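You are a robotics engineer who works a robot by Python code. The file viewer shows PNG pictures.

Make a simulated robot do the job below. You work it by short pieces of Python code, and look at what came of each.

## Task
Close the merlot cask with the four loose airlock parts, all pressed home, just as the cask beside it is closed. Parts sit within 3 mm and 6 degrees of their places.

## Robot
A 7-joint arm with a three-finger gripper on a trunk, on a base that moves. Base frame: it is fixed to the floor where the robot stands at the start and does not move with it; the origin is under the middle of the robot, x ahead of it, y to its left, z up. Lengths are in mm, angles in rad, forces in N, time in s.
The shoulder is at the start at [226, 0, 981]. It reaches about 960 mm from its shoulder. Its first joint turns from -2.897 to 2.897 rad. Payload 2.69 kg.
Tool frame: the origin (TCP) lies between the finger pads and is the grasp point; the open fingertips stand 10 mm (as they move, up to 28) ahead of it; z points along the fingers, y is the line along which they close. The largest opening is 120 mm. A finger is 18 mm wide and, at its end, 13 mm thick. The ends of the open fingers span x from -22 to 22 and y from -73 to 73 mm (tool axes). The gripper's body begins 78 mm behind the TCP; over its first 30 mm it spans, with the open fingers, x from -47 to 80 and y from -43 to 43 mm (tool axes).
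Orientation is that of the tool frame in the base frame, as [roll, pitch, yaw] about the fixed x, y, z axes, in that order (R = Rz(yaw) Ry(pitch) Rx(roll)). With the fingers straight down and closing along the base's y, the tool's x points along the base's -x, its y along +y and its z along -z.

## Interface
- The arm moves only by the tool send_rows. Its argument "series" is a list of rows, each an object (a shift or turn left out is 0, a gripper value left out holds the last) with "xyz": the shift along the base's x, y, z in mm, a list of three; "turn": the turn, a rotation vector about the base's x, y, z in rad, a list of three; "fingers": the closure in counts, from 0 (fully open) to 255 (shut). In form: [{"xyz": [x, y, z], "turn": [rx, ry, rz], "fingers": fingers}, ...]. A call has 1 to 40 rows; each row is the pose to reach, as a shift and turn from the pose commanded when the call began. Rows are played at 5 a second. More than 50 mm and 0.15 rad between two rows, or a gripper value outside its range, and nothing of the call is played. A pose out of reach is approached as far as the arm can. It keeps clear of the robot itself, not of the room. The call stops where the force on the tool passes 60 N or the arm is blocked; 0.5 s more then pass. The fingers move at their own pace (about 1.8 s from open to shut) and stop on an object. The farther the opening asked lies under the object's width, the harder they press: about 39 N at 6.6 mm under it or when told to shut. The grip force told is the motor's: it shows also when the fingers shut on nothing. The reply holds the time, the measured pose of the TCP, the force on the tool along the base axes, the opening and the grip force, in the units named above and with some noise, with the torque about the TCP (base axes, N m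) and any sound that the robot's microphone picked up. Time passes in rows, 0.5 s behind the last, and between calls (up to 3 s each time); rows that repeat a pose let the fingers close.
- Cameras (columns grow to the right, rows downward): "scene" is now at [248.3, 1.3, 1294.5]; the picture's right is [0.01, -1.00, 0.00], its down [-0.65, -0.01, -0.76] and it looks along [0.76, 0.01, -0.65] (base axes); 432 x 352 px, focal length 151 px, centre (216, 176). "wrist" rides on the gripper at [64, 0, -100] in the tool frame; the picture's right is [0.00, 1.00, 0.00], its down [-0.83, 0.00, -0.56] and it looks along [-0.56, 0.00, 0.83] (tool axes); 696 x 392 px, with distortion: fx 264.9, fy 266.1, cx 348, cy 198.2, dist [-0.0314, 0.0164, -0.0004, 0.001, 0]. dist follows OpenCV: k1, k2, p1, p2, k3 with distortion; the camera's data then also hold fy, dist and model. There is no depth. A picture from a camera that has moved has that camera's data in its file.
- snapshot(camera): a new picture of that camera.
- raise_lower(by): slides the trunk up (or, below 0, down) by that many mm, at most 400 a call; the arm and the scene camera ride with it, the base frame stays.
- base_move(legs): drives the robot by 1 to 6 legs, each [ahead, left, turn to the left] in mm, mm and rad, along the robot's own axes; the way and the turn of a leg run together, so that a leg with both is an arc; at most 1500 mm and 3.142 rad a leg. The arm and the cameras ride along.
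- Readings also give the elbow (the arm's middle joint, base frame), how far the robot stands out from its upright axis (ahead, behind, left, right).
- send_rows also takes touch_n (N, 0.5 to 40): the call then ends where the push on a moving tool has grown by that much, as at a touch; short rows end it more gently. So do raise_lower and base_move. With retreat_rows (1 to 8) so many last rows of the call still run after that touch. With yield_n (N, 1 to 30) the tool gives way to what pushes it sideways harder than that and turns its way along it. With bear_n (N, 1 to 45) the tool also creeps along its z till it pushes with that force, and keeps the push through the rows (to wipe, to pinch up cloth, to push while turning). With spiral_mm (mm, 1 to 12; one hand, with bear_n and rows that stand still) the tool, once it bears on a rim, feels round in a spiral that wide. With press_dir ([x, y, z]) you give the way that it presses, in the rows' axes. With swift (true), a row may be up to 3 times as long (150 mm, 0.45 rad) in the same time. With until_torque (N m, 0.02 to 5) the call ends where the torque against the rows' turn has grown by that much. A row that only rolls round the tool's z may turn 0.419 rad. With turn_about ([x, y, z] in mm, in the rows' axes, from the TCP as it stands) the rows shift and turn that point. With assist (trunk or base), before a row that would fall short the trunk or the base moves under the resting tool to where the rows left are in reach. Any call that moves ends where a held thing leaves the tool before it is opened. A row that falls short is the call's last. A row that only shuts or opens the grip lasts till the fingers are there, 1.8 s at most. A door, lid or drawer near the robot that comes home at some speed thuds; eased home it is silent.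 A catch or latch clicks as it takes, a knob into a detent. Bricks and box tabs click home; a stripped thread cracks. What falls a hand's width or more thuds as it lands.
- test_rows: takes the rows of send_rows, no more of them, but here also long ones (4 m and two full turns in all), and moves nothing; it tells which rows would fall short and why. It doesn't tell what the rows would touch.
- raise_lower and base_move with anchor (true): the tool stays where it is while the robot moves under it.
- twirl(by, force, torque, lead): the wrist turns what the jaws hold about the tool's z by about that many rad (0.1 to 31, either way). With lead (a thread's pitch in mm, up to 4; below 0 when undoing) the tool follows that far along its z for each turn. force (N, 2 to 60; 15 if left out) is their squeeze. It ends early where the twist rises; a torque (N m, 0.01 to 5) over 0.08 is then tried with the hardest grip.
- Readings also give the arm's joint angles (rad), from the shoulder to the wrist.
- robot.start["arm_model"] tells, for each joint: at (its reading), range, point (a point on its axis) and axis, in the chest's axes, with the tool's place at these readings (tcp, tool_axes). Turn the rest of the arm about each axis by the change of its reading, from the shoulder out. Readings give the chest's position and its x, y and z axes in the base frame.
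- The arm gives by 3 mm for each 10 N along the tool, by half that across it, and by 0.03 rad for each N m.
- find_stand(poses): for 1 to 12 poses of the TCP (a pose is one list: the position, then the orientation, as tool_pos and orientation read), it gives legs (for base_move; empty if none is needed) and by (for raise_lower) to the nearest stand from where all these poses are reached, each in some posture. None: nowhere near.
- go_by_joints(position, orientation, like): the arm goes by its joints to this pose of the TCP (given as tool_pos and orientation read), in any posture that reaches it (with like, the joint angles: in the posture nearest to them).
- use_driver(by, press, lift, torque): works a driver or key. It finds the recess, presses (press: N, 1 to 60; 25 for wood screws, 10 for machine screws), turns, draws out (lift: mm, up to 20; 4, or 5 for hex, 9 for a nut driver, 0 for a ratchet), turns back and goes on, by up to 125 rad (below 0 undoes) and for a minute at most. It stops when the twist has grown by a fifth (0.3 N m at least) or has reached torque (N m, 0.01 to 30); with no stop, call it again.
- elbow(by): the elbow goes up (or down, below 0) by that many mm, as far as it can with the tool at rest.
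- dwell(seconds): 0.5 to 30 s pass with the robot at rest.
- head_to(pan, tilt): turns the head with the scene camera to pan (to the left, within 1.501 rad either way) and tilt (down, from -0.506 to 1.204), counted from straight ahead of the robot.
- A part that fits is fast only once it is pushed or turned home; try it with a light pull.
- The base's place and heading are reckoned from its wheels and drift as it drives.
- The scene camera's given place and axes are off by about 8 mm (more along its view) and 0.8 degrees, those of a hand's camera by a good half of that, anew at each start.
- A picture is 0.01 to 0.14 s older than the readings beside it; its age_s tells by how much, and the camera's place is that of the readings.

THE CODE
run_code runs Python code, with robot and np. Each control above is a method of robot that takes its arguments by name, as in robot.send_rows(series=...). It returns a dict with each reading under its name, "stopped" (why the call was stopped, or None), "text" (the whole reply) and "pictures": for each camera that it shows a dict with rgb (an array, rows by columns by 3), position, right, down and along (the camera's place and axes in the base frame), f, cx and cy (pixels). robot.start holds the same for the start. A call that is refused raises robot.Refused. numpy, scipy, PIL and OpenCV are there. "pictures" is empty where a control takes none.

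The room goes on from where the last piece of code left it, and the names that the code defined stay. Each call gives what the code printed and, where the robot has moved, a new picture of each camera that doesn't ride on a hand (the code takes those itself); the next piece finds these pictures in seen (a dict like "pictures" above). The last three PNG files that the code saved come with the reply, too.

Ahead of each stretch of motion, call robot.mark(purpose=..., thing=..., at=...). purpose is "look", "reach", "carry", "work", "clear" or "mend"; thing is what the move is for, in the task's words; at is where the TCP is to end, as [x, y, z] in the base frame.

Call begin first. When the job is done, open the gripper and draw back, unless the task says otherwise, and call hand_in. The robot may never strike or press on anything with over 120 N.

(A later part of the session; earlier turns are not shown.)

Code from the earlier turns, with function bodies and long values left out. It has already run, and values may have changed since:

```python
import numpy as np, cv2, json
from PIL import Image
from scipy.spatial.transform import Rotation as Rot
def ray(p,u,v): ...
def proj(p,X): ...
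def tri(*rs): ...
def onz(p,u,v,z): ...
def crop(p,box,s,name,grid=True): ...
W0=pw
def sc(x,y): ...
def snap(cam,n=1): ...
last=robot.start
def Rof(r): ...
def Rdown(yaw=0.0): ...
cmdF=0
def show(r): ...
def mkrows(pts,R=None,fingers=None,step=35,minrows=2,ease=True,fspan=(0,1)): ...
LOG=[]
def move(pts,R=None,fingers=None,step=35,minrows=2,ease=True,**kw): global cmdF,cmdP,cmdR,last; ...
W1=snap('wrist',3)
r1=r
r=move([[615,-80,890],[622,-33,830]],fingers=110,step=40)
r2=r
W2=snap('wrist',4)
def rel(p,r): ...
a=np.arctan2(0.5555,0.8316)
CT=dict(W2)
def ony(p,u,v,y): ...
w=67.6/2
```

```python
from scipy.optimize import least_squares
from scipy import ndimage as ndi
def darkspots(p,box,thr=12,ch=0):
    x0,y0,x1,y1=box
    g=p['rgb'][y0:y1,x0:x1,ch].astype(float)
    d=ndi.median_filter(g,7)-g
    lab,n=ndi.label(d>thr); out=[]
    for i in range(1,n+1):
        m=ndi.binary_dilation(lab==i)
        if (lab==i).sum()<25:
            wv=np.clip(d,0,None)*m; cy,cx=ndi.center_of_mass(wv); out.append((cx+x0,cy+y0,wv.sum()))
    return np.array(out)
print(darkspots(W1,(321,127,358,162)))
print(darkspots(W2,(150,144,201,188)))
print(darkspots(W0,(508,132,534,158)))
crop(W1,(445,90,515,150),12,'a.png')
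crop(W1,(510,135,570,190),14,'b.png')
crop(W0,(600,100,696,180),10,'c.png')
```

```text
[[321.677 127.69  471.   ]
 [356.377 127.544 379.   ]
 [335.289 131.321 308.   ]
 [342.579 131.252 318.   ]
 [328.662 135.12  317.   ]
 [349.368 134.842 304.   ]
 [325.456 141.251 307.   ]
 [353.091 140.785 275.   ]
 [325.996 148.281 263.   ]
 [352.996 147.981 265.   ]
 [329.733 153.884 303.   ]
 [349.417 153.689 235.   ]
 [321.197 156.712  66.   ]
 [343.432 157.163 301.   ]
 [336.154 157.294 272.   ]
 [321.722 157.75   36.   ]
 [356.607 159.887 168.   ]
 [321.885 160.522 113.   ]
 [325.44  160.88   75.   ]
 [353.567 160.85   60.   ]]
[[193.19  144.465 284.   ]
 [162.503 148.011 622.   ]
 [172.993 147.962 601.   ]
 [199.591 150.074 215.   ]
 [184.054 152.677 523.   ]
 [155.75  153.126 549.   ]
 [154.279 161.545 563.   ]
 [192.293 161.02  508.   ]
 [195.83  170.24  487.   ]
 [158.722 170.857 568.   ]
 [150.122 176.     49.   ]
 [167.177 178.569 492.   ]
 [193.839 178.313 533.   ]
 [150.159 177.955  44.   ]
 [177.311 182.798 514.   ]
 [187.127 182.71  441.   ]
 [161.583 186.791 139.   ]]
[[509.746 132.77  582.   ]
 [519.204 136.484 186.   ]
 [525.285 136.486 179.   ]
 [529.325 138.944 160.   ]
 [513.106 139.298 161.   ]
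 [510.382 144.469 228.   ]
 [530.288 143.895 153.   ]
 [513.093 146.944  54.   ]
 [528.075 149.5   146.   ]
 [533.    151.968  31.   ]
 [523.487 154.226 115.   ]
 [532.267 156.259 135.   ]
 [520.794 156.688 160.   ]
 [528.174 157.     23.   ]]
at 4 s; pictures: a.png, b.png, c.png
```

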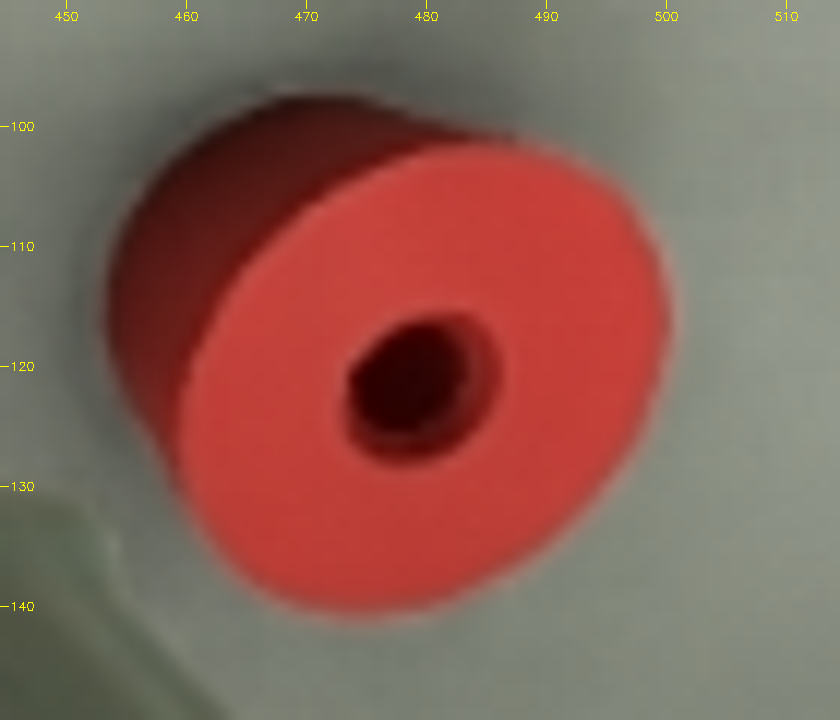

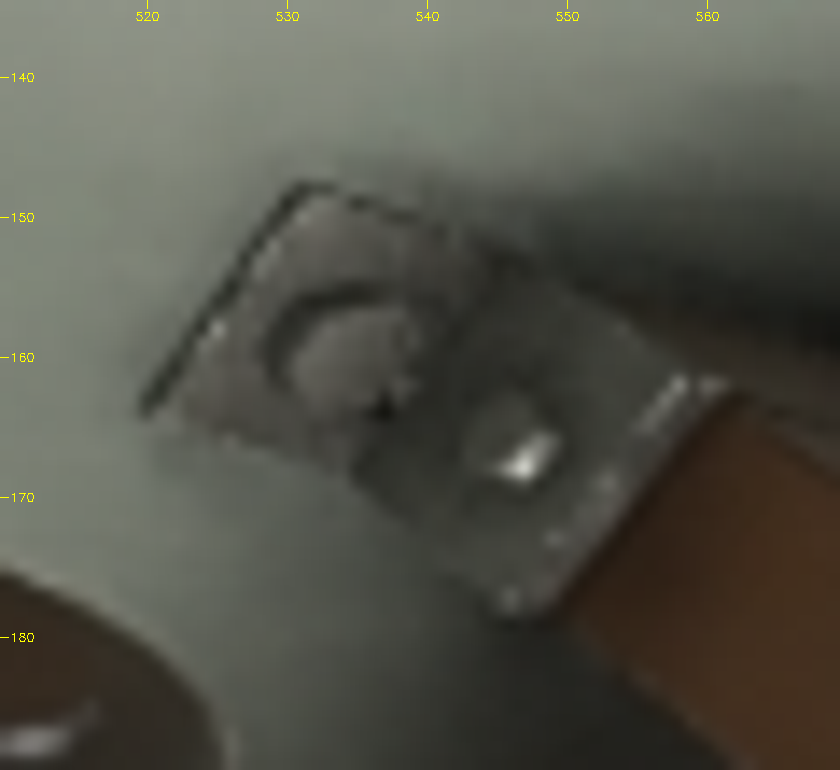

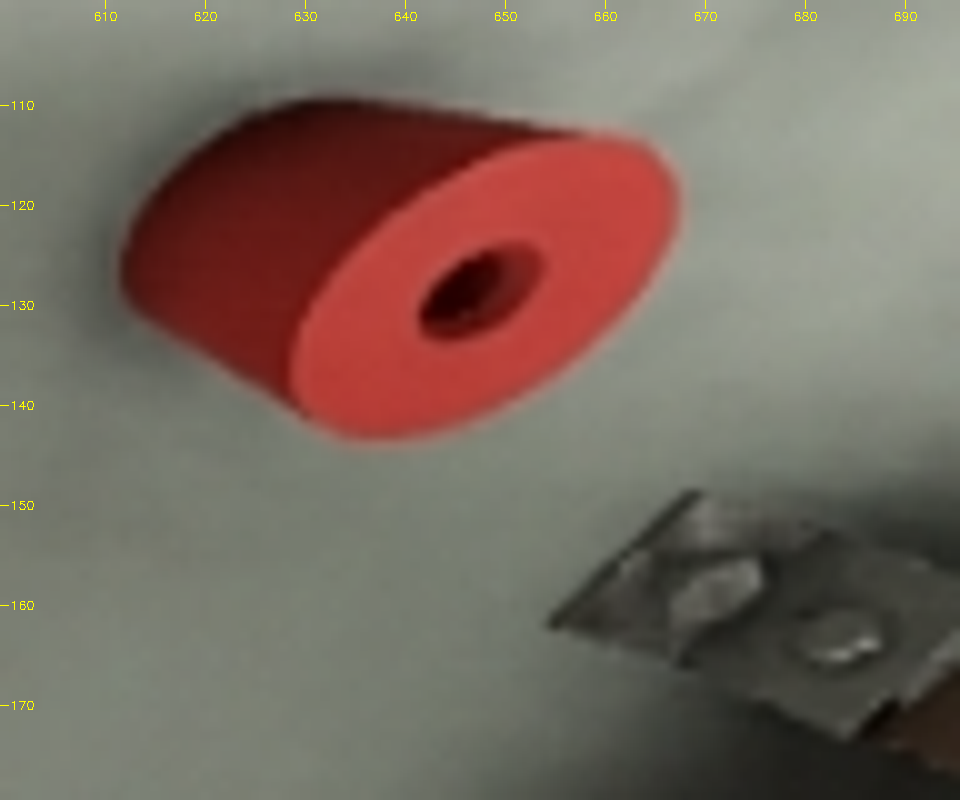

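```python
def corr(p,c):
    B=np.stack([p['right'],p['down'],p['along']],1)
    U,_,Vt=np.linalg.svd(B); B=U@Vt
    B2=B@Rot.from_rotvec(c[:3]).as_matrix()
    q=dict(p); q['position']=p['position']+B@c[3:6]; q['right'],q['down'],q['along']=B2.T
    return q
d1=[(335.289,131.321),(342.579,131.252),(349.368,134.842),(353.091,140.785),(352.996,147.981),(349.417,153.689),(343.432,157.163),(336.154,157.294),(329.733,153.884),(325.996,148.281),(325.456,141.251),(328.662,135.12)]
d2=[(162.503,148.011),(172.993,147.962),(184.054,152.677),(192.293,161.02),(195.83,170.24),(193.839,178.313),(187.127,182.71),(177.311,182.798),(167.177,178.569),(158.722,170.857),(154.279,161.545),(155.75,153.126)]
d0={0:(519.204,136.484),1:(525.285,136.486),2:(529.325,138.944),3:(530.288,143.895),4:(528.075,149.5),5:(523.487,154.226),11:(513.106,139.298)}
views={'W0':W0,'W1':W1,'W2':W2}
feats={}
for i in range(12):
    f={'W1':d1[i],'W2':d2[i]}
    if i in d0: f['W0']=d0[i]
    feats['dot%d'%i]=f
feats['bung']={'W0':(647.6,128.6),'W1':(479.6,121.8),'W2':(353.5,134.8)}
feats['br1']={'W0':(654.2,162.2),'W1':(519.5,164.2)}
feats['br2']={'W0':(668.6,148.6),'W1':(530.7,147.6)}
feats['hold']={'W1':(391.5,202.7),'W2':(278.7,239)}
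feats['float']={'W0':(595.5,70),'W1':(370.3,41.2)}
# given camera in tool frame
r_=rel(W0,robot.start); 
CG=dict(W2); CG.update(position=np.array([65.,-0.2,-99.9]),right=np.array([0.005,1,0.]),down=np.array([-0.8316,0.004,-0.5555]),along=np.array([-0.5555,0.0025,0.8316]))
pads=[((277.2,152.3),-1,0,1,0),((281.6,182.3),-1,0,-1,0),((245.5,206),-1,0,1,1),((254.5,240),-1,0,-1,1),
((413,128.5),1,1,1,0),((408.5,161.5),1,1,-1,0),((446,175),1,1,1,1),((436,215.7),1,1,-1,1),
((406.7,175),1,-1,1,0),((402.2,202.5),1,-1,-1,0),((432,233),1,-1,1,1),((424,262.5),1,-1,-1,1)]
names=list(feats)
X0=np.array([tri(*[ray(views[v],*uv) for v,uv in feats[n].items()])[0] for n in names])
def res(x):
    c=x[:6]; zt,zb,hw,off=x[6:10]; X=x[10:].reshape(-1,3); out=[]
    vs={k:corr(v,c) for k,v in views.items()}
    for n,Xi in zip(names,X):
        for v,uv in feats[n].items(): out+=list((proj(vs[v],Xi)[0]-uv)/(0.4 if n.startswith('dot') or n=='bung' else 0.7))
    ct=corr(CG,c)
    for uv,s,k,e,b in pads:
        out+=list((proj(ct,[k*off+e*hw,s*33.8,zb if b else zt])[0]-uv)/0.8)
    out+=list(c[:3]/0.008)+list(c[3:]/4)+[(off+hw-22)/1.0]
    return np.array(out)
sol=least_squares(res,np.r_[np.zeros(6),25,-24,8.5,13,X0.ravel()],x_scale='jac')
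cal=sol.x[:6]; print(cal*[1000,1000,1000,1,1,1],sol.x[6:10],np.sqrt(np.mean(sol.fun**2)))
print(np.sqrt(np.diag(np.linalg.inv(sol.jac.T@sol.jac)))[:10]*[1000,1000,1000,1,1,1,1,1,1,1])
XF=dict(zip(names,sol.x[10:].reshape(-1,3)))
for n in names[12:]: print(n,XF[n])
D=sol.x[10:].reshape(-1,3)[:12]; print('lid',D.mean(0),D[:,2].std(),np.linalg.norm(D-D.mean(0),axis=1).mean())
print(corr(CG,cal)['position']); print(sol.fun[-31:])
```

```text
[-2.123  1.342  6.491  2.004  1.758  1.062] [ 22.004 -23.823   8.422  12.488] 0.6997959458496448
[2.682 1.572 1.351 0.216 2.24  3.329 4.033 4.009 0.119 0.148]
bung [625.053 -28.507 755.093]
br1 [691.217  56.578 721.484]
br2 [668.069  62.388 721.693]
hold [ 751.596 -106.013  722.075]
float [ 550.818 -148.877  769.293]
lid [ 660.239 -178.194  732.064] 0.2660906770635688 16.978305897727946
[ 62.958   1.814 -99.993]
[-2.245  0.399 -1.801 -0.427  1.4    0.592  1.71   2.136  1.826 -0.898
  1.734 -1.512 -2.224 -0.065 -1.415  0.119  1.481 -0.695  2.374 -1.825
 -1.32  -0.269 -0.241  1.225 -0.265  0.168  0.811  0.501  0.44   0.266
 -1.09 ]
at 4 s; pictures: none, as the robot has not moved
```

```python
V={k:corr(v,cal) for k,v in views.items()}
CTc=corr(CG,cal)
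def circ(c,r,n=90,R=None):
    t=np.linspace(0,2*np.pi,n,endpoint=False); P=np.stack([r*np.cos(t),r*np.sin(t),0*t],1)
    if R is not None: P=R.apply(P)
    return P+np.array(c,float)
def fitcirc(p,uvs,z):
    P=np.array([onz(p,u,v,z) for u,v in uvs])[:,:2]
    s=least_squares(lambda x:np.linalg.norm(P-x[:2],axis=1)-x[2],[*P.mean(0),15]); return s.x,np.abs(s.fun).max()
def overlay(p,box,s,name,curves):
    x0,y0,x1,y1=box
    crop(p,box,s,name); a=np.array(Image.open(name)).copy()
    for C in curves:
        uv=proj(p,C)
        for u,v in uv: cv2.circle(a,(int((u-x0+.5)*s),int((v-y0+.5)*s)),1,(0,255,255),-1)
    Image.fromarray(a).save(name)
print('bung top',fitcirc(V['W2'],[(323,134),(384,134),(353.5,103.5),(353.5,162.7)],755.1))
print('bung csk',fitcirc(V['W2'],[(343.5,135),(363.5,135),(353.5,125),(353.5,144.4)],755.1))
print('bung bot',fitcirc(V['W1'],[(453.2,116),(470,97.3),(457.5,104.3),(455,124)],721.3))
print('lid',fitcirc(V['W1'],[(315.7,143),(363.7,143),(340,120.7),(340,165.8)],732))
crop(W0,(455,130,575,300),6,'a.png')
overlay(V['W0'],(600,100,696,180),10,'c.png',[circ([625,-28.5,755.1],20.6),circ([625,-28.5,721.3],16.5)])
crop(W1,(350,15,395,65),16,'b.png')
```

```text
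bung top (array([625.314, -28.514,  21.017]), np.float64(0.045918211561748024))
bung csk (array([625.278, -28.504,   6.904]), np.float64(0.01888724083083737))
bung bot (array([625.785, -26.832,  18.308]), np.float64(0.37078396194015895))
lid (array([ 659.834, -177.803,   28.628]), np.float64(0.11331632935586455))
at 4 s; pictures: a.png, c.png, b.png
```

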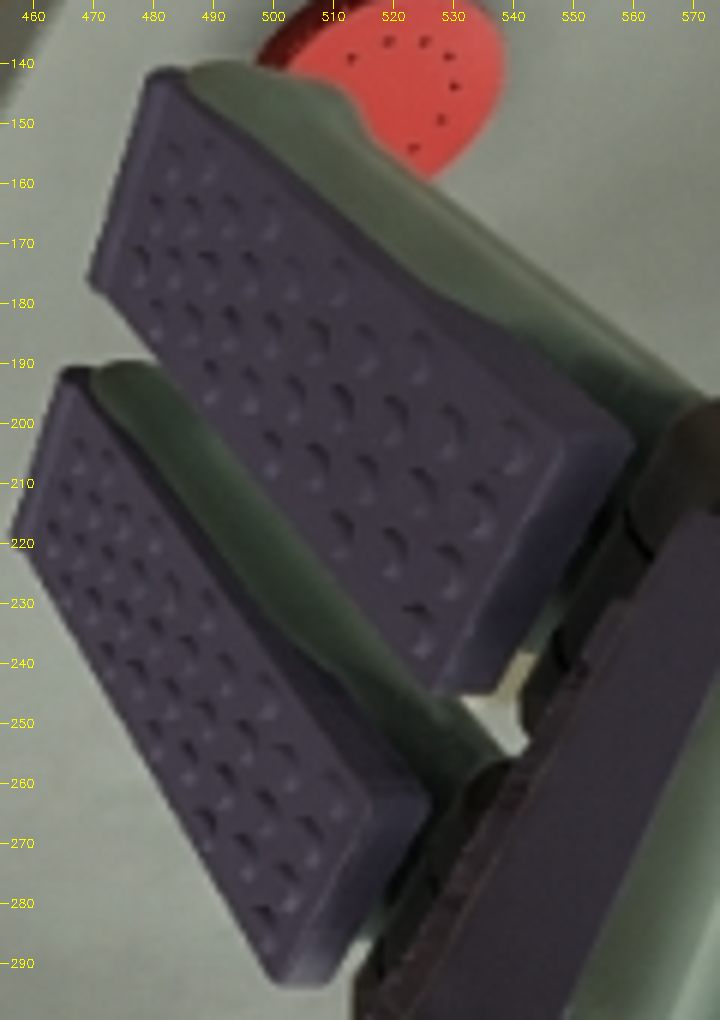

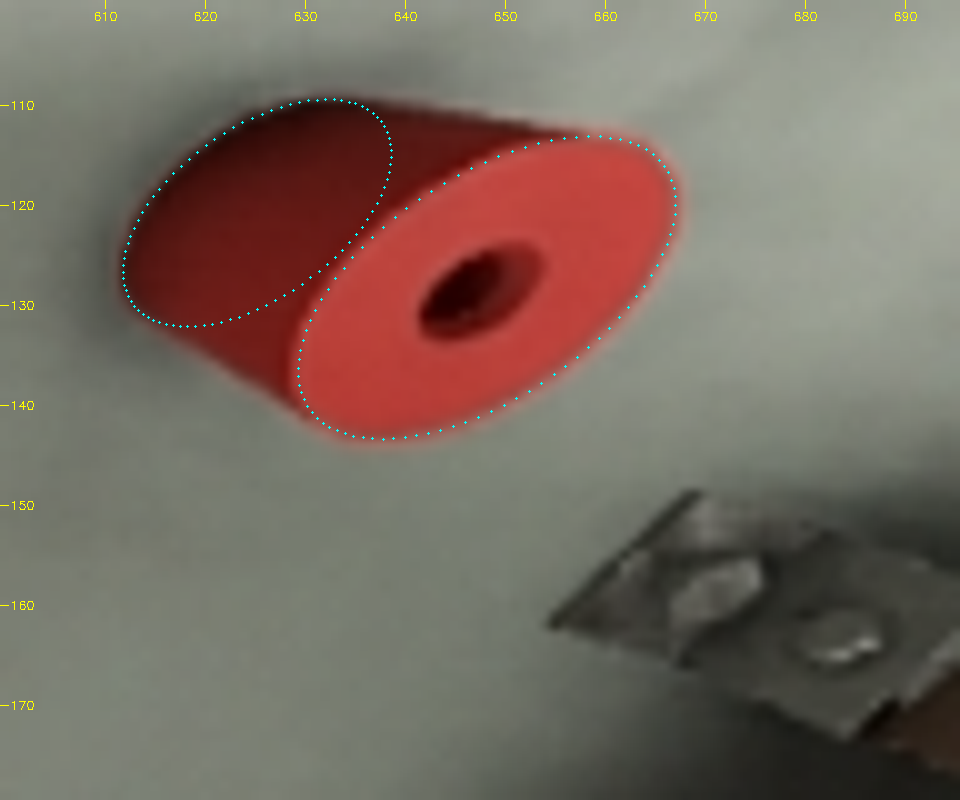

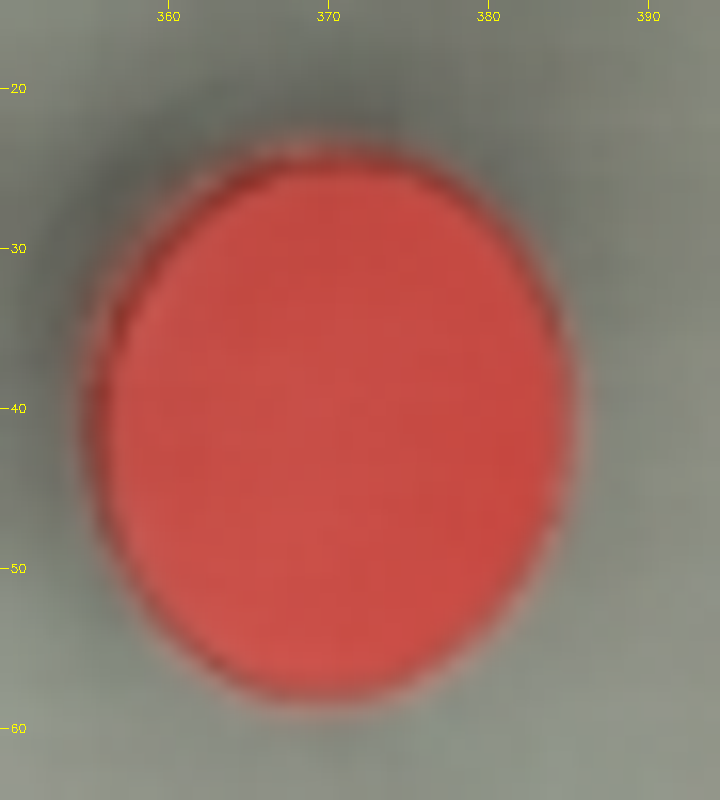

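```python
pads0=[((479.3,142),1,1,1,0),((469,176.5),1,1,-1,0),((548,202.5),1,1,1,1),((526,245),1,1,-1,1),((464.5,191.5),1,-1,1,0),((456,219),1,-1,-1,0),((516,263),1,-1,1,1),((500.5,293.5),1,-1,-1,1)]
def res2(x):
    o=list(res(x[1:])); c=x[1:7]; zt,zb,hw,off=x[7:11]; z0=x[0]
    ct=corr(CG,c)
    for uv,s,k,e,b in pads0:
        o+=list((proj(ct,[k*off+e*hw,s*60,z0+(zb-zt) if b else z0])[0]-uv)/0.8)
    o.append((z0-10)/0.7)
    return np.array(o)
sol2=least_squares(res2,np.r_[10,sol.x],x_scale='jac')
print(sol2.x[:11]*[1,1000,1000,1000,1,1,1,1,1,1,1]); print(sol2.fun[-17:])
cal=sol2.x[1:7]; XF=dict(zip(names,sol2.x[11:].reshape(-1,3)))
for n in names[12:]: print(n,XF[n])
V={k:corr(v,cal) for k,v in views.items()}; CTc=corr(CG,cal); print(CTc['position'])
```

```text
[  9.945  -4.79    3.138   5.278   1.939  -0.292   1.865  25.049 -21.242
   8.485  12.644]
[ 1.954 -1.753  2.194 -1.776  0.287 -0.894 -0.042 -0.152  2.268 -1.689
  2.662 -1.544  0.907 -0.402 -0.016  0.371 -0.079]
bung [623.97  -28.357 754.212]
br1 [689.71   56.248 721.359]
br2 [666.595  61.947 721.563]
hold [ 750.898 -105.449  720.941]
float [ 550.058 -148.74   768.132]
[ 64.216   1.742 -98.186]
at 4 s; pictures: none, as the robot has not moved
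```

```python
def cnt(w): return int(round((120-w)/120*255))
def grip(c,n=1):
    global last,cmdF
    r=robot.send_rows(series=[{'fingers':int(c)}]*n); last=r; cmdF=c; show(r); LOG.append(r); return r
def wsnap(n=3,name=None):
    q=snap('wrist',n)
    if name: Image.fromarray(q['rgb']).resize((1392,784),Image.BICUBIC).save(name)
    return q
robot.mark(purpose='reach',thing='bung',at=[624.2,-28.4,772])
r=move([[624.2,-28.4,805],[624.2,-28.4,772]],fingers=cnt(58),step=20)
W3=wsnap(3,'w3.png'); views['W3']=W3; V['W3']=corr(W3,cal)
overlay(V['W3'],(270,100,430,260),6,'a.png',[circ(XF['bung'],21),circ(XF['bung'],6.9)])
print(W3['position'])
```

```text
{'stopped': None, 'time': 5.0, 'tool_pos': [622.4, -28.8, 772.8], 'orientation': [-3.138, -0.001, 3.14], 'contact_force': [-0.3, -0.3, -0.2], 'ft_torque': [0.01, -0.02, 0.0], 'grip_width': 57.8, 'gripper_force': 0.1, 'joint angles': [1.155, 1.815, -1.621, 2.168, 1.745, -1.396, 0.99], 'elbow': [399.5, -305.2, 1064.7], 'chest position': [126.7, -0.7, 980.2]}
["joints allow a turn about the tool's z of: [2.094, -4.014]"]
[558.1 -29.9 873.6]
at 5 s; pictures: scene, w3.png, a.png
```

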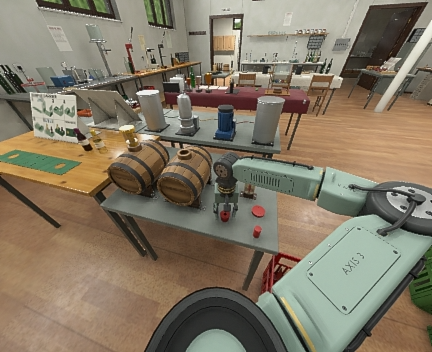

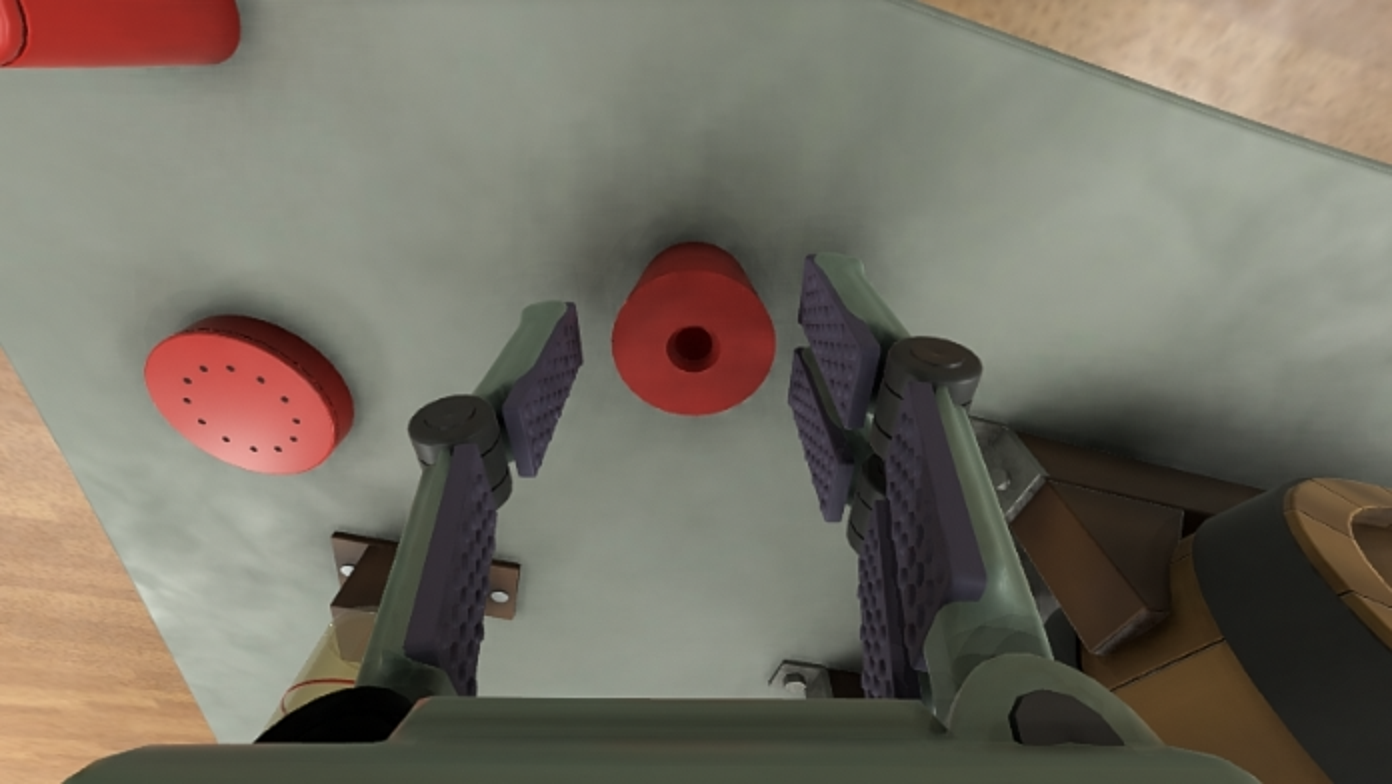

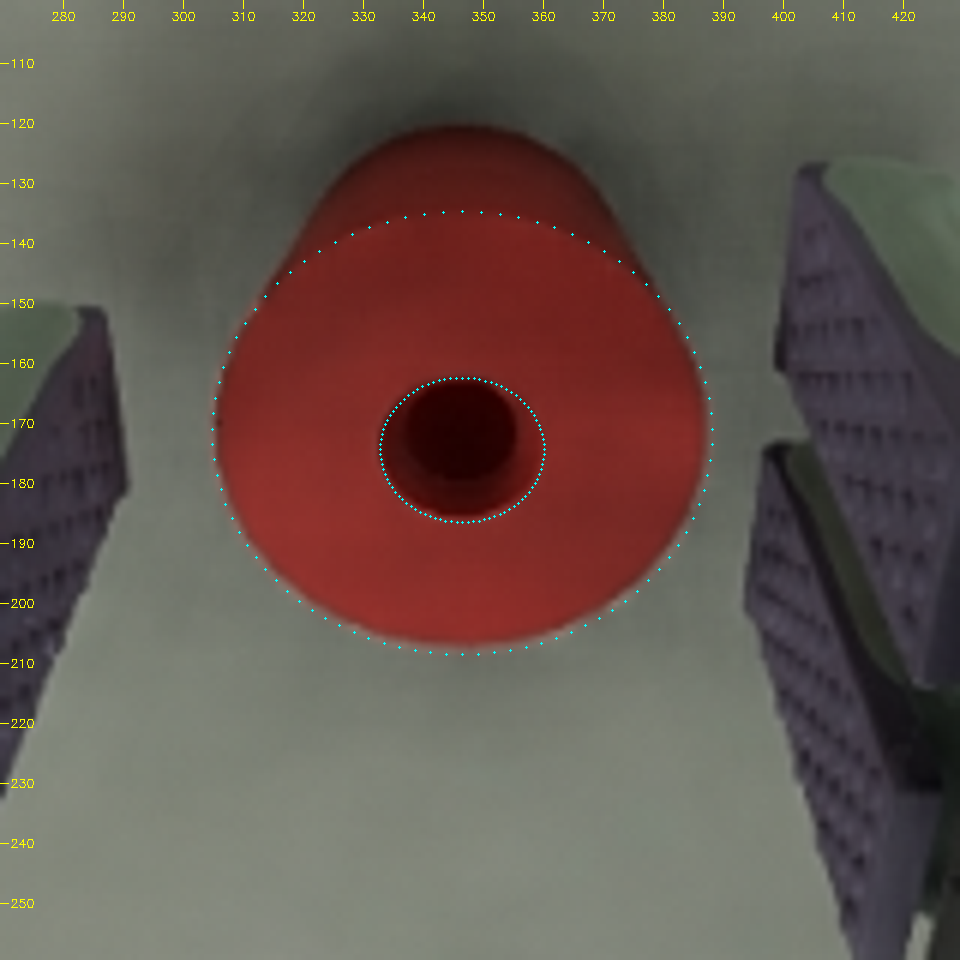

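```python
def fitcirc_r(p,uvs,r,z0):
    def f(x):
        P=np.array([onz(p,u,v,x[2]) for u,v in uvs])[:,:2]
        return np.linalg.norm(P-x[:2],axis=1)-r
    P=np.array([onz(p,u,v,z0) for u,v in uvs])
    s=least_squares(f,P.mean(0)); return s.x,np.abs(s.fun).max()
print('bung in tool',fitcirc_r(CTc,[(305.7,171),(387.4,171),(346.5,135),(346.5,206.8)],20.8,18))
r=move([624.8,-27.8,771],fingers=cnt(46),minrows=2)
r=grip(cnt(33),2)
W4=wsnap(3,'w4.png')
crop(W4,(270,100,430,260),6,'a.png')
```

```text
bung in tool (array([-1.505,  1.807, 21.362]), np.float64(0.10206017965542813))
{'stopped': None, 'time': 5.8, 'tool_pos': [623.8, -28.8, 772.0], 'orientation': [-3.138, -0.001, 3.14], 'contact_force': [-0.1, -0.2, -0.2], 'ft_torque': [-0.02, -0.01, -0.01], 'grip_width': 45.6, 'gripper_force': 0.1, 'joint angles': [1.15, 1.812, -1.627, 2.164, 1.742, -1.395, 0.993], 'elbow': [399.4, -309.8, 1065.8], 'chest position': [126.8, -0.7, 980.2]}
["joints allow a turn about the tool's z of: [2.094, -4.014]"]
{'stopped': None, 'time': 7.0, 'tool_pos': [623.7, -28.7, 772.0], 'orientation': [-3.138, -0.001, -3.141], 'contact_force': [0.5, -0.4, -0.3], 'ft_torque': [-0.02, -0.02, 0.0], 'grip_width': 41.2, 'gripper_force': 37.2, 'joint angles': [1.15, 1.812, -1.627, 2.164, 1.742, -1.395, 0.993], 'elbow': [399.4, -309.8, 1065.8], 'chest position': [126.8, -0.7, 980.2]}
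['mean force: [-0.03, 0.08, 0.33]', "joints allow a turn about the tool's z of: [2.094, -4.014]"]
at 7 s; pictures: scene, w4.png, a.png
```

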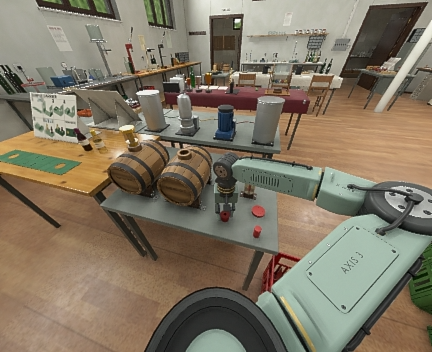

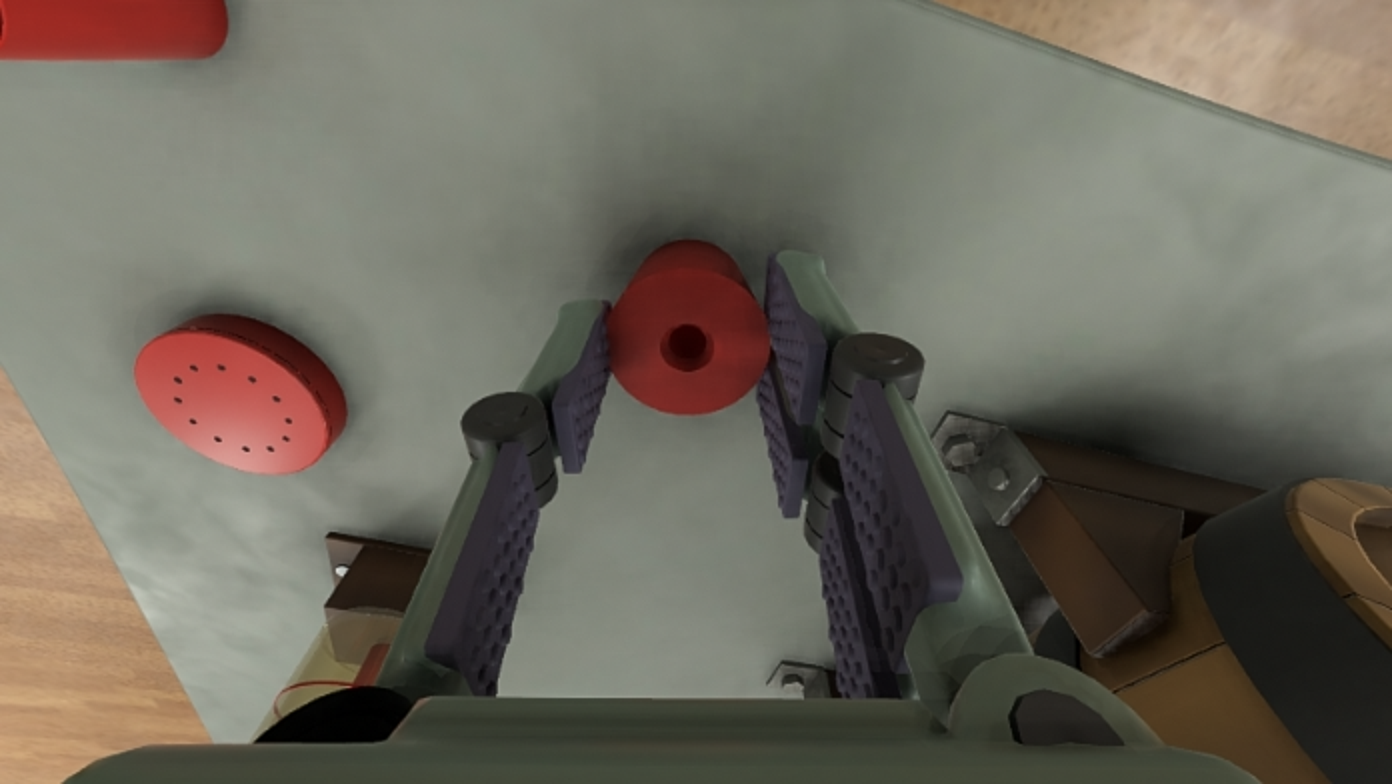

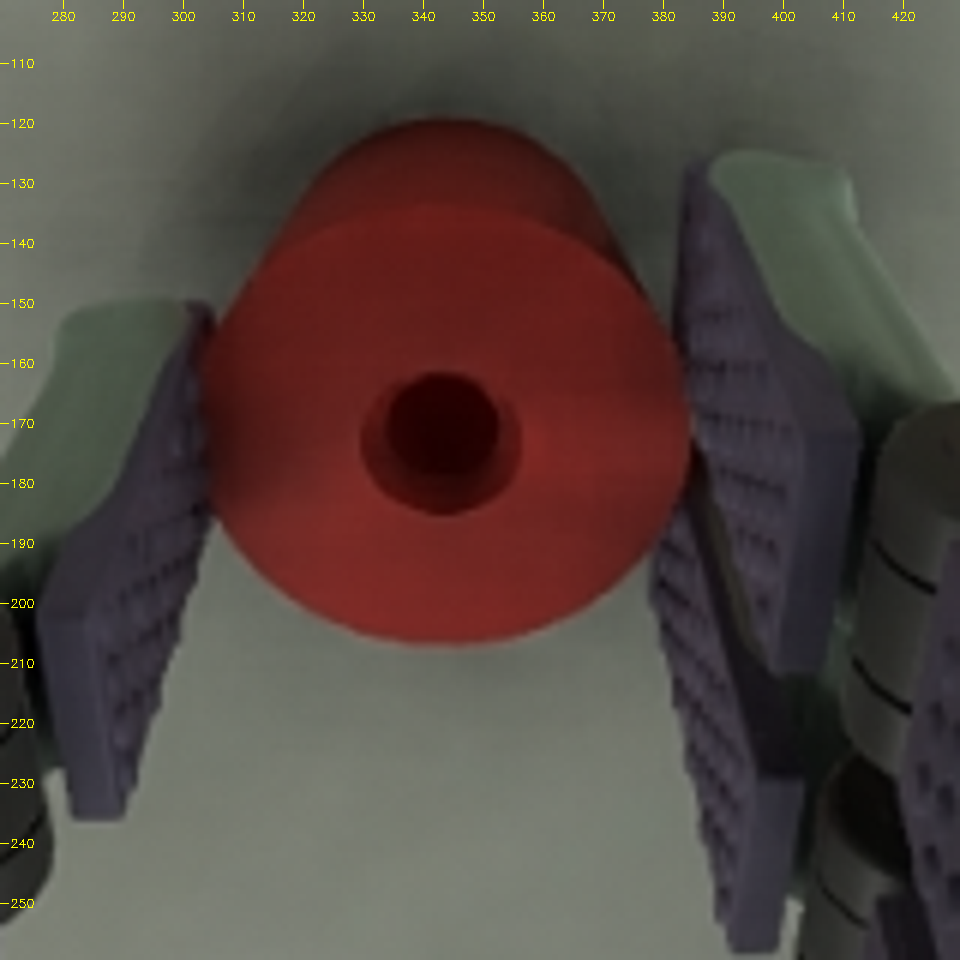

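```python
robot.mark(purpose='carry',thing='bung',at=[785,141,1000])
r=move([[624,-27,900],[640,40,1030],[675,130,1050]],step=45)
W5=wsnap(4,'w5.png'); views['W5']=W5; V['W5']=corr(W5,cal); r5=r
print(W5['position'])
```

```text
{'stopped': None, 'time': 9.7, 'tool_pos': [674.1, 130.7, 1050.6], 'orientation': [-3.138, -0.001, 3.14], 'contact_force': [0.6, 0.9, 0.0], 'ft_torque': [-0.01, -0.01, -0.01], 'grip_width': 41.2, 'gripper_force': 37.4, 'joint angles': [0.635, 2.066, -1.225, 1.574, 2.093, -1.874, 1.11], 'elbow': [499.2, -157.2, 1166.0], 'chest position': [126.8, -0.8, 980.4]}
["joints allow a turn about the tool's z of: [1.92, -4.189]"]
[ 610.3  130.6 1150.7]
at 10 s; pictures: scene, w5.png
```

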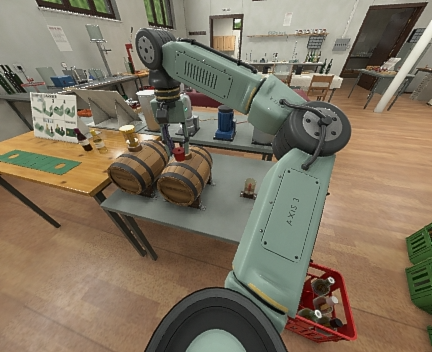

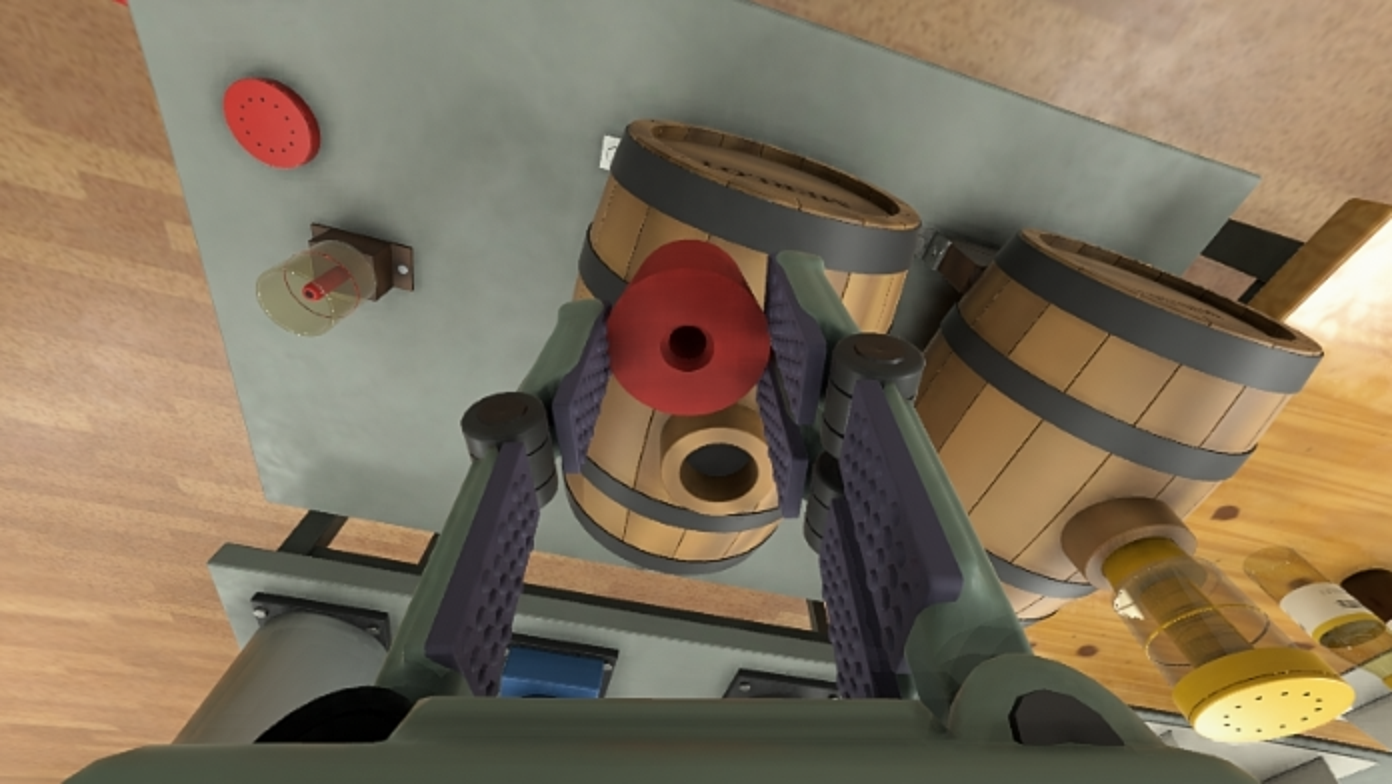

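```python
crop(W5,(320,195,400,270),13,'a.png')
crop(W5,(520,240,690,380),8,'b.png')
crop(W5,(120,105,215,175),13,'c.png')
```

```text
at 10 s; pictures: a.png, b.png, c.png
```

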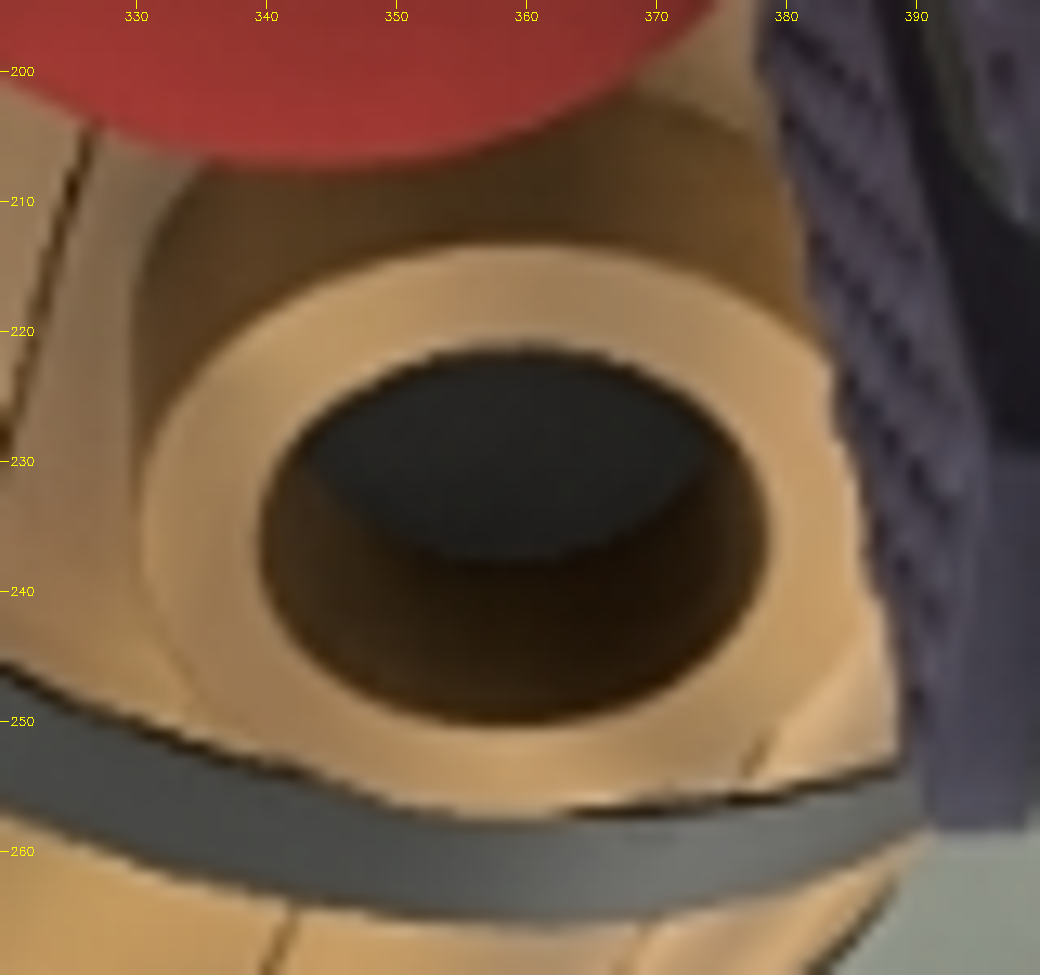

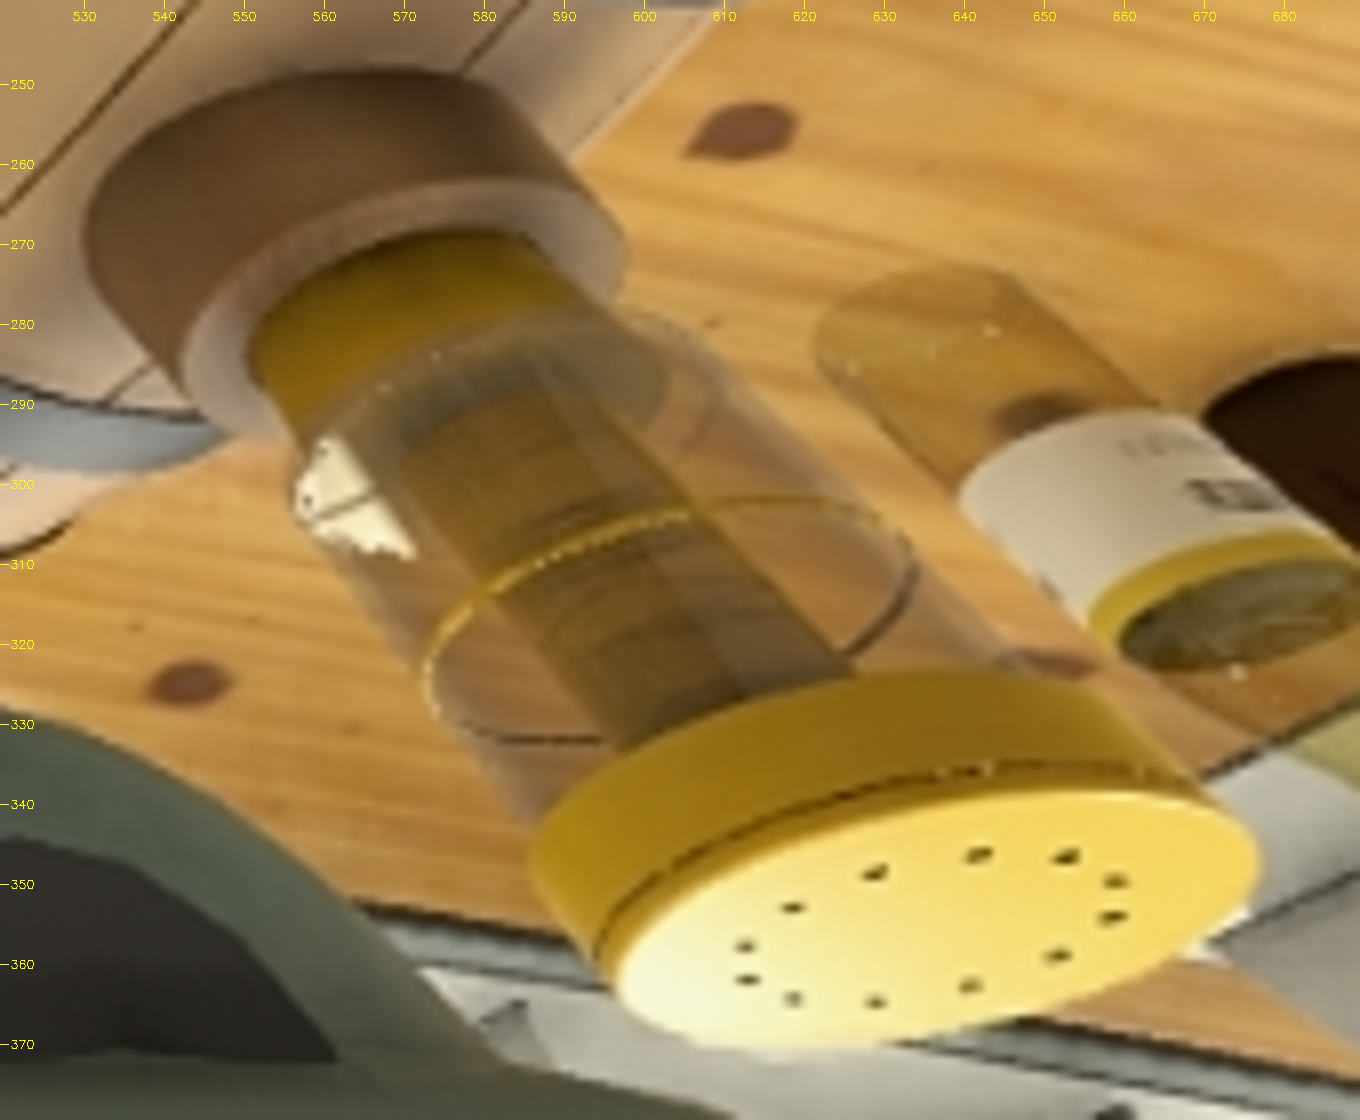

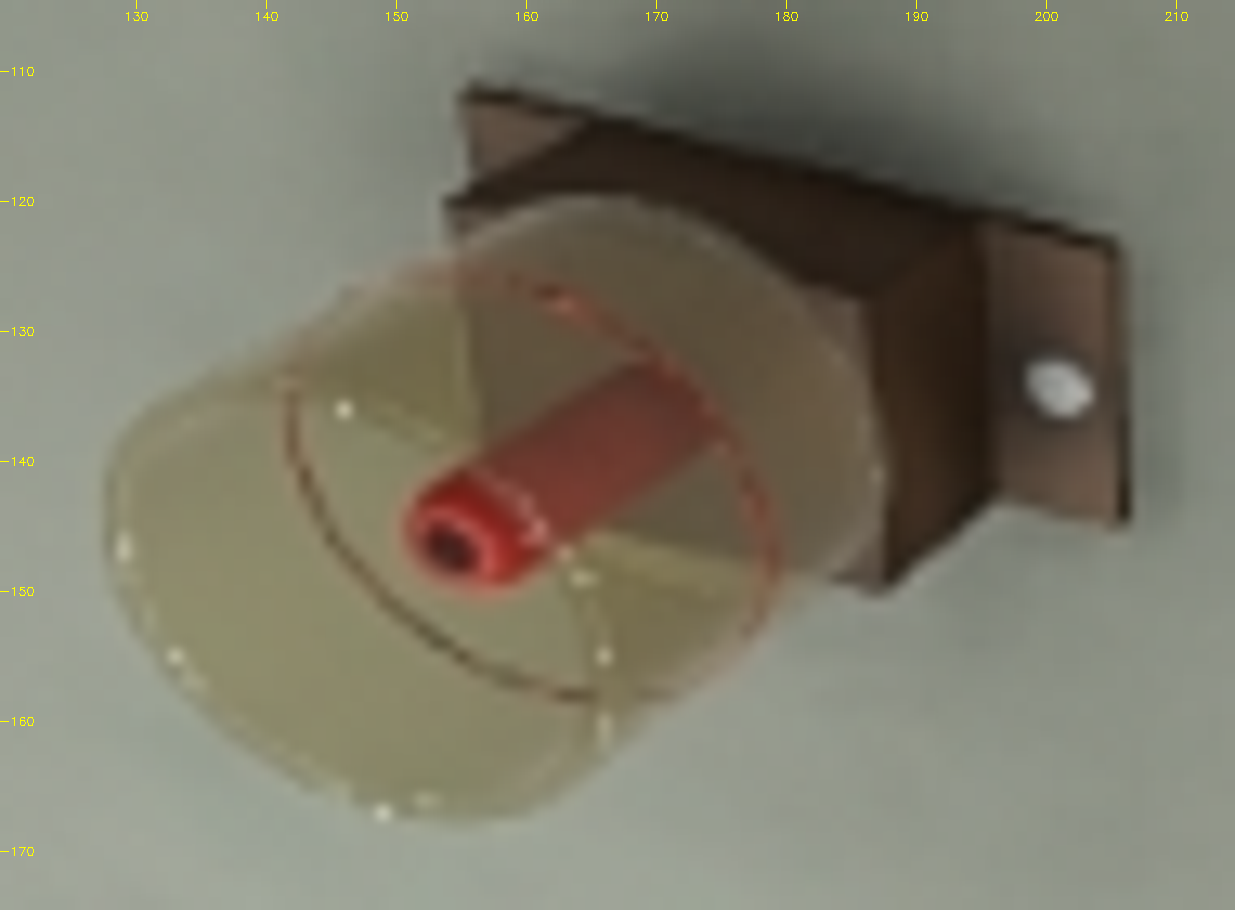

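```python
print(darkspots(W5,(118,47,150,80)))
def cp(box,s,pts): return [(box[0]+x/s-.5,box[1]+y/s-.5) for x,y in pts]
bb=(520,240)
refd=cp(bb,8,[(745,946),(793,907),(875,873),(979,854),(1066,857),(1115,880),(1113,917),(1058,955),(970,986),(875,1002),(793,999),(747,979)])
c,e=fitcirc_r(V['W5'],refd,17.0,1040); print('ref lid top',c,e)
print('ref lid rim',fitcirc(V['W5'],cp(bb,8,[(617,975),(700,893),(900,817),(1100,790),(1261,860),(1200,948),(680,1038)]),c[2]))
def fitzr(p,uvs,xy,z0):
    def f(x):
        P=np.array([onz(p,u,v,x[0]) for u,v in uvs])[:,:2]
        return np.linalg.norm(P-xy,axis=1)-x[1]
    s=least_squares(f,[z0,22]); return s.x,np.abs(s.fun).max()
for n,pts,z0 in [('collar top',[(184,375),(230,287),(350,215),(500,179),(600,210),(627,260),(220,425)],960),
 ('bung at collar',[(248,355),(290,290),(380,243),(470,227),(520,238)],960),
 ('fill line',[(426,680),(480,605),(600,540),(760,497),(880,520),(915,570),(860,645),(540,740)],1000),
 ('cup bottom',[(293,500),(340,420),(440,355),(590,307),(680,330)],975),
 ('lid lower',[(530,855),(580,785),(700,723),(850,678),(1000,673),(1100,695)],1030),
 ('float bottom',[(400,445),(440,400),(510,372)],985)]:
    print(n,fitzr(V['W5'],cp(bb,8,pts),c[:2],z0))
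hole5=cp((320,195),13,[(257,540),(771,535),(515,342),(510,730),(320,412),(710,410),(320,665),(700,668)])
outer5=cp((320,195),13,[(141,530),(515,243),(510,820),(250,322),(760,308)])
for z in (950,955,960,965): print(z,fitcirc(V['W5'],hole5,z),fitcirc(V['W5'],outer5,z))
```

```text
[[143.721  47.421 233.   ]
 [147.921  47.921 101.   ]
 [130.75   49.362 276.   ]
 [124.645  49.415 217.   ]
 [148.508  52.768 246.   ]
 [120.768  52.932 177.   ]
 [137.637  52.662 201.   ]
 [120.43   59.204 186.   ]
 [142.89   58.746 228.   ]
 [123.52   65.804 179.   ]
 [145.826  65.576 184.   ]
 [118.22   68.26   50.   ]
 [129.01   71.698 202.   ]
 [145.284  71.423 222.   ]
 [118.205  71.974  39.   ]
 [118.8    72.943  35.   ]
 [135.475  74.769 221.   ]
 [141.365  74.735 189.   ]
 [125.561  78.789  57.   ]
 [129.483  78.833  60.   ]]
ref lid top [ 852.94  383.42 1036.23] 0.311560149795433
ref lid rim (array([852.932, 383.551,  28.869]), np.float64(0.6492509114171021))
collar top (array([955.858,  28.327]), np.float64(0.9848739605699492))
bung at collar (array([955.822,  19.583]), np.float64(0.33064082339528156))
fill line (array([1001.956,   25.848]), np.float64(1.2354066074463894))
cup bottom (array([975.922,  26.025]), np.float64(2.218133691709369))
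lid lower (array([1023.231,   28.488]), np.float64(0.7204469765838581))
float bottom (array([972.5  ,  10.219]), np.float64(0.827314095839883))
950 (array([791.266, 144.439,  19.845]), np.float64(0.18122069606824454)) (array([791.72 , 144.607,  29.501]), np.float64(0.544591988986177))
955 (array([786.738, 144.14 ,  19.346]), np.float64(0.17666700136586755)) (array([787.181, 144.304,  28.76 ]), np.float64(0.5309075391394984))
960 (array([782.211, 143.841,  18.848]), np.float64(0.1721133066744649)) (array([782.642, 144.001,  28.018]), np.float64(0.5172230891992271))
965 (array([777.683, 143.541,  18.349]), np.float64(0.1675596119761522)) (array([778.103, 143.697,  27.277]), np.float64(0.5035386391887506))
at 10 s; pictures: none, as the robot has not moved
```

```python
print('bung in tool',fitcirc_r(CTc,cp((270,100),6,[(197,420),(692,420),(443,204),(443,647)]),20.8,18))
r=move([[750,141,1046],[785.5,144,1035]],step=35)
W6=wsnap(4,'w6.png'); views['W6']=W6; V['W6']=corr(W6,cal); r6=r
print(W6['position'])
overlay(V['W6'],(280,70,410,190),8,'a.png',[circ([785.5,144.1,956.3],19.2),circ([785.5,144.1,956.3],28.5)])
```

```text
bung in tool (array([-0.19 ,  0.322, 19.266]), np.float64(0.08909229153489662))
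{'stopped': None, 'time': 11.0, 'tool_pos': [786.1, 145.0, 1035.5], 'orientation': [-3.137, -0.004, 3.141], 'contact_force': [0.0, 0.5, 0.0], 'ft_torque': [0.0, 0.02, -0.02], 'grip_width': 41.2, 'gripper_force': 36.5, 'joint angles': [0.374, 2.012, -1.391, 1.122, 1.911, -1.913, 0.848], 'elbow': [539.5, -84.8, 1140.3], 'chest position': [126.9, -0.7, 980.6]}
["joints allow a turn about the tool's z of: [2.094, -3.84]"]
[ 721.8  144.5 1135.9]
at 11 s; pictures: scene, w6.png, a.png
```

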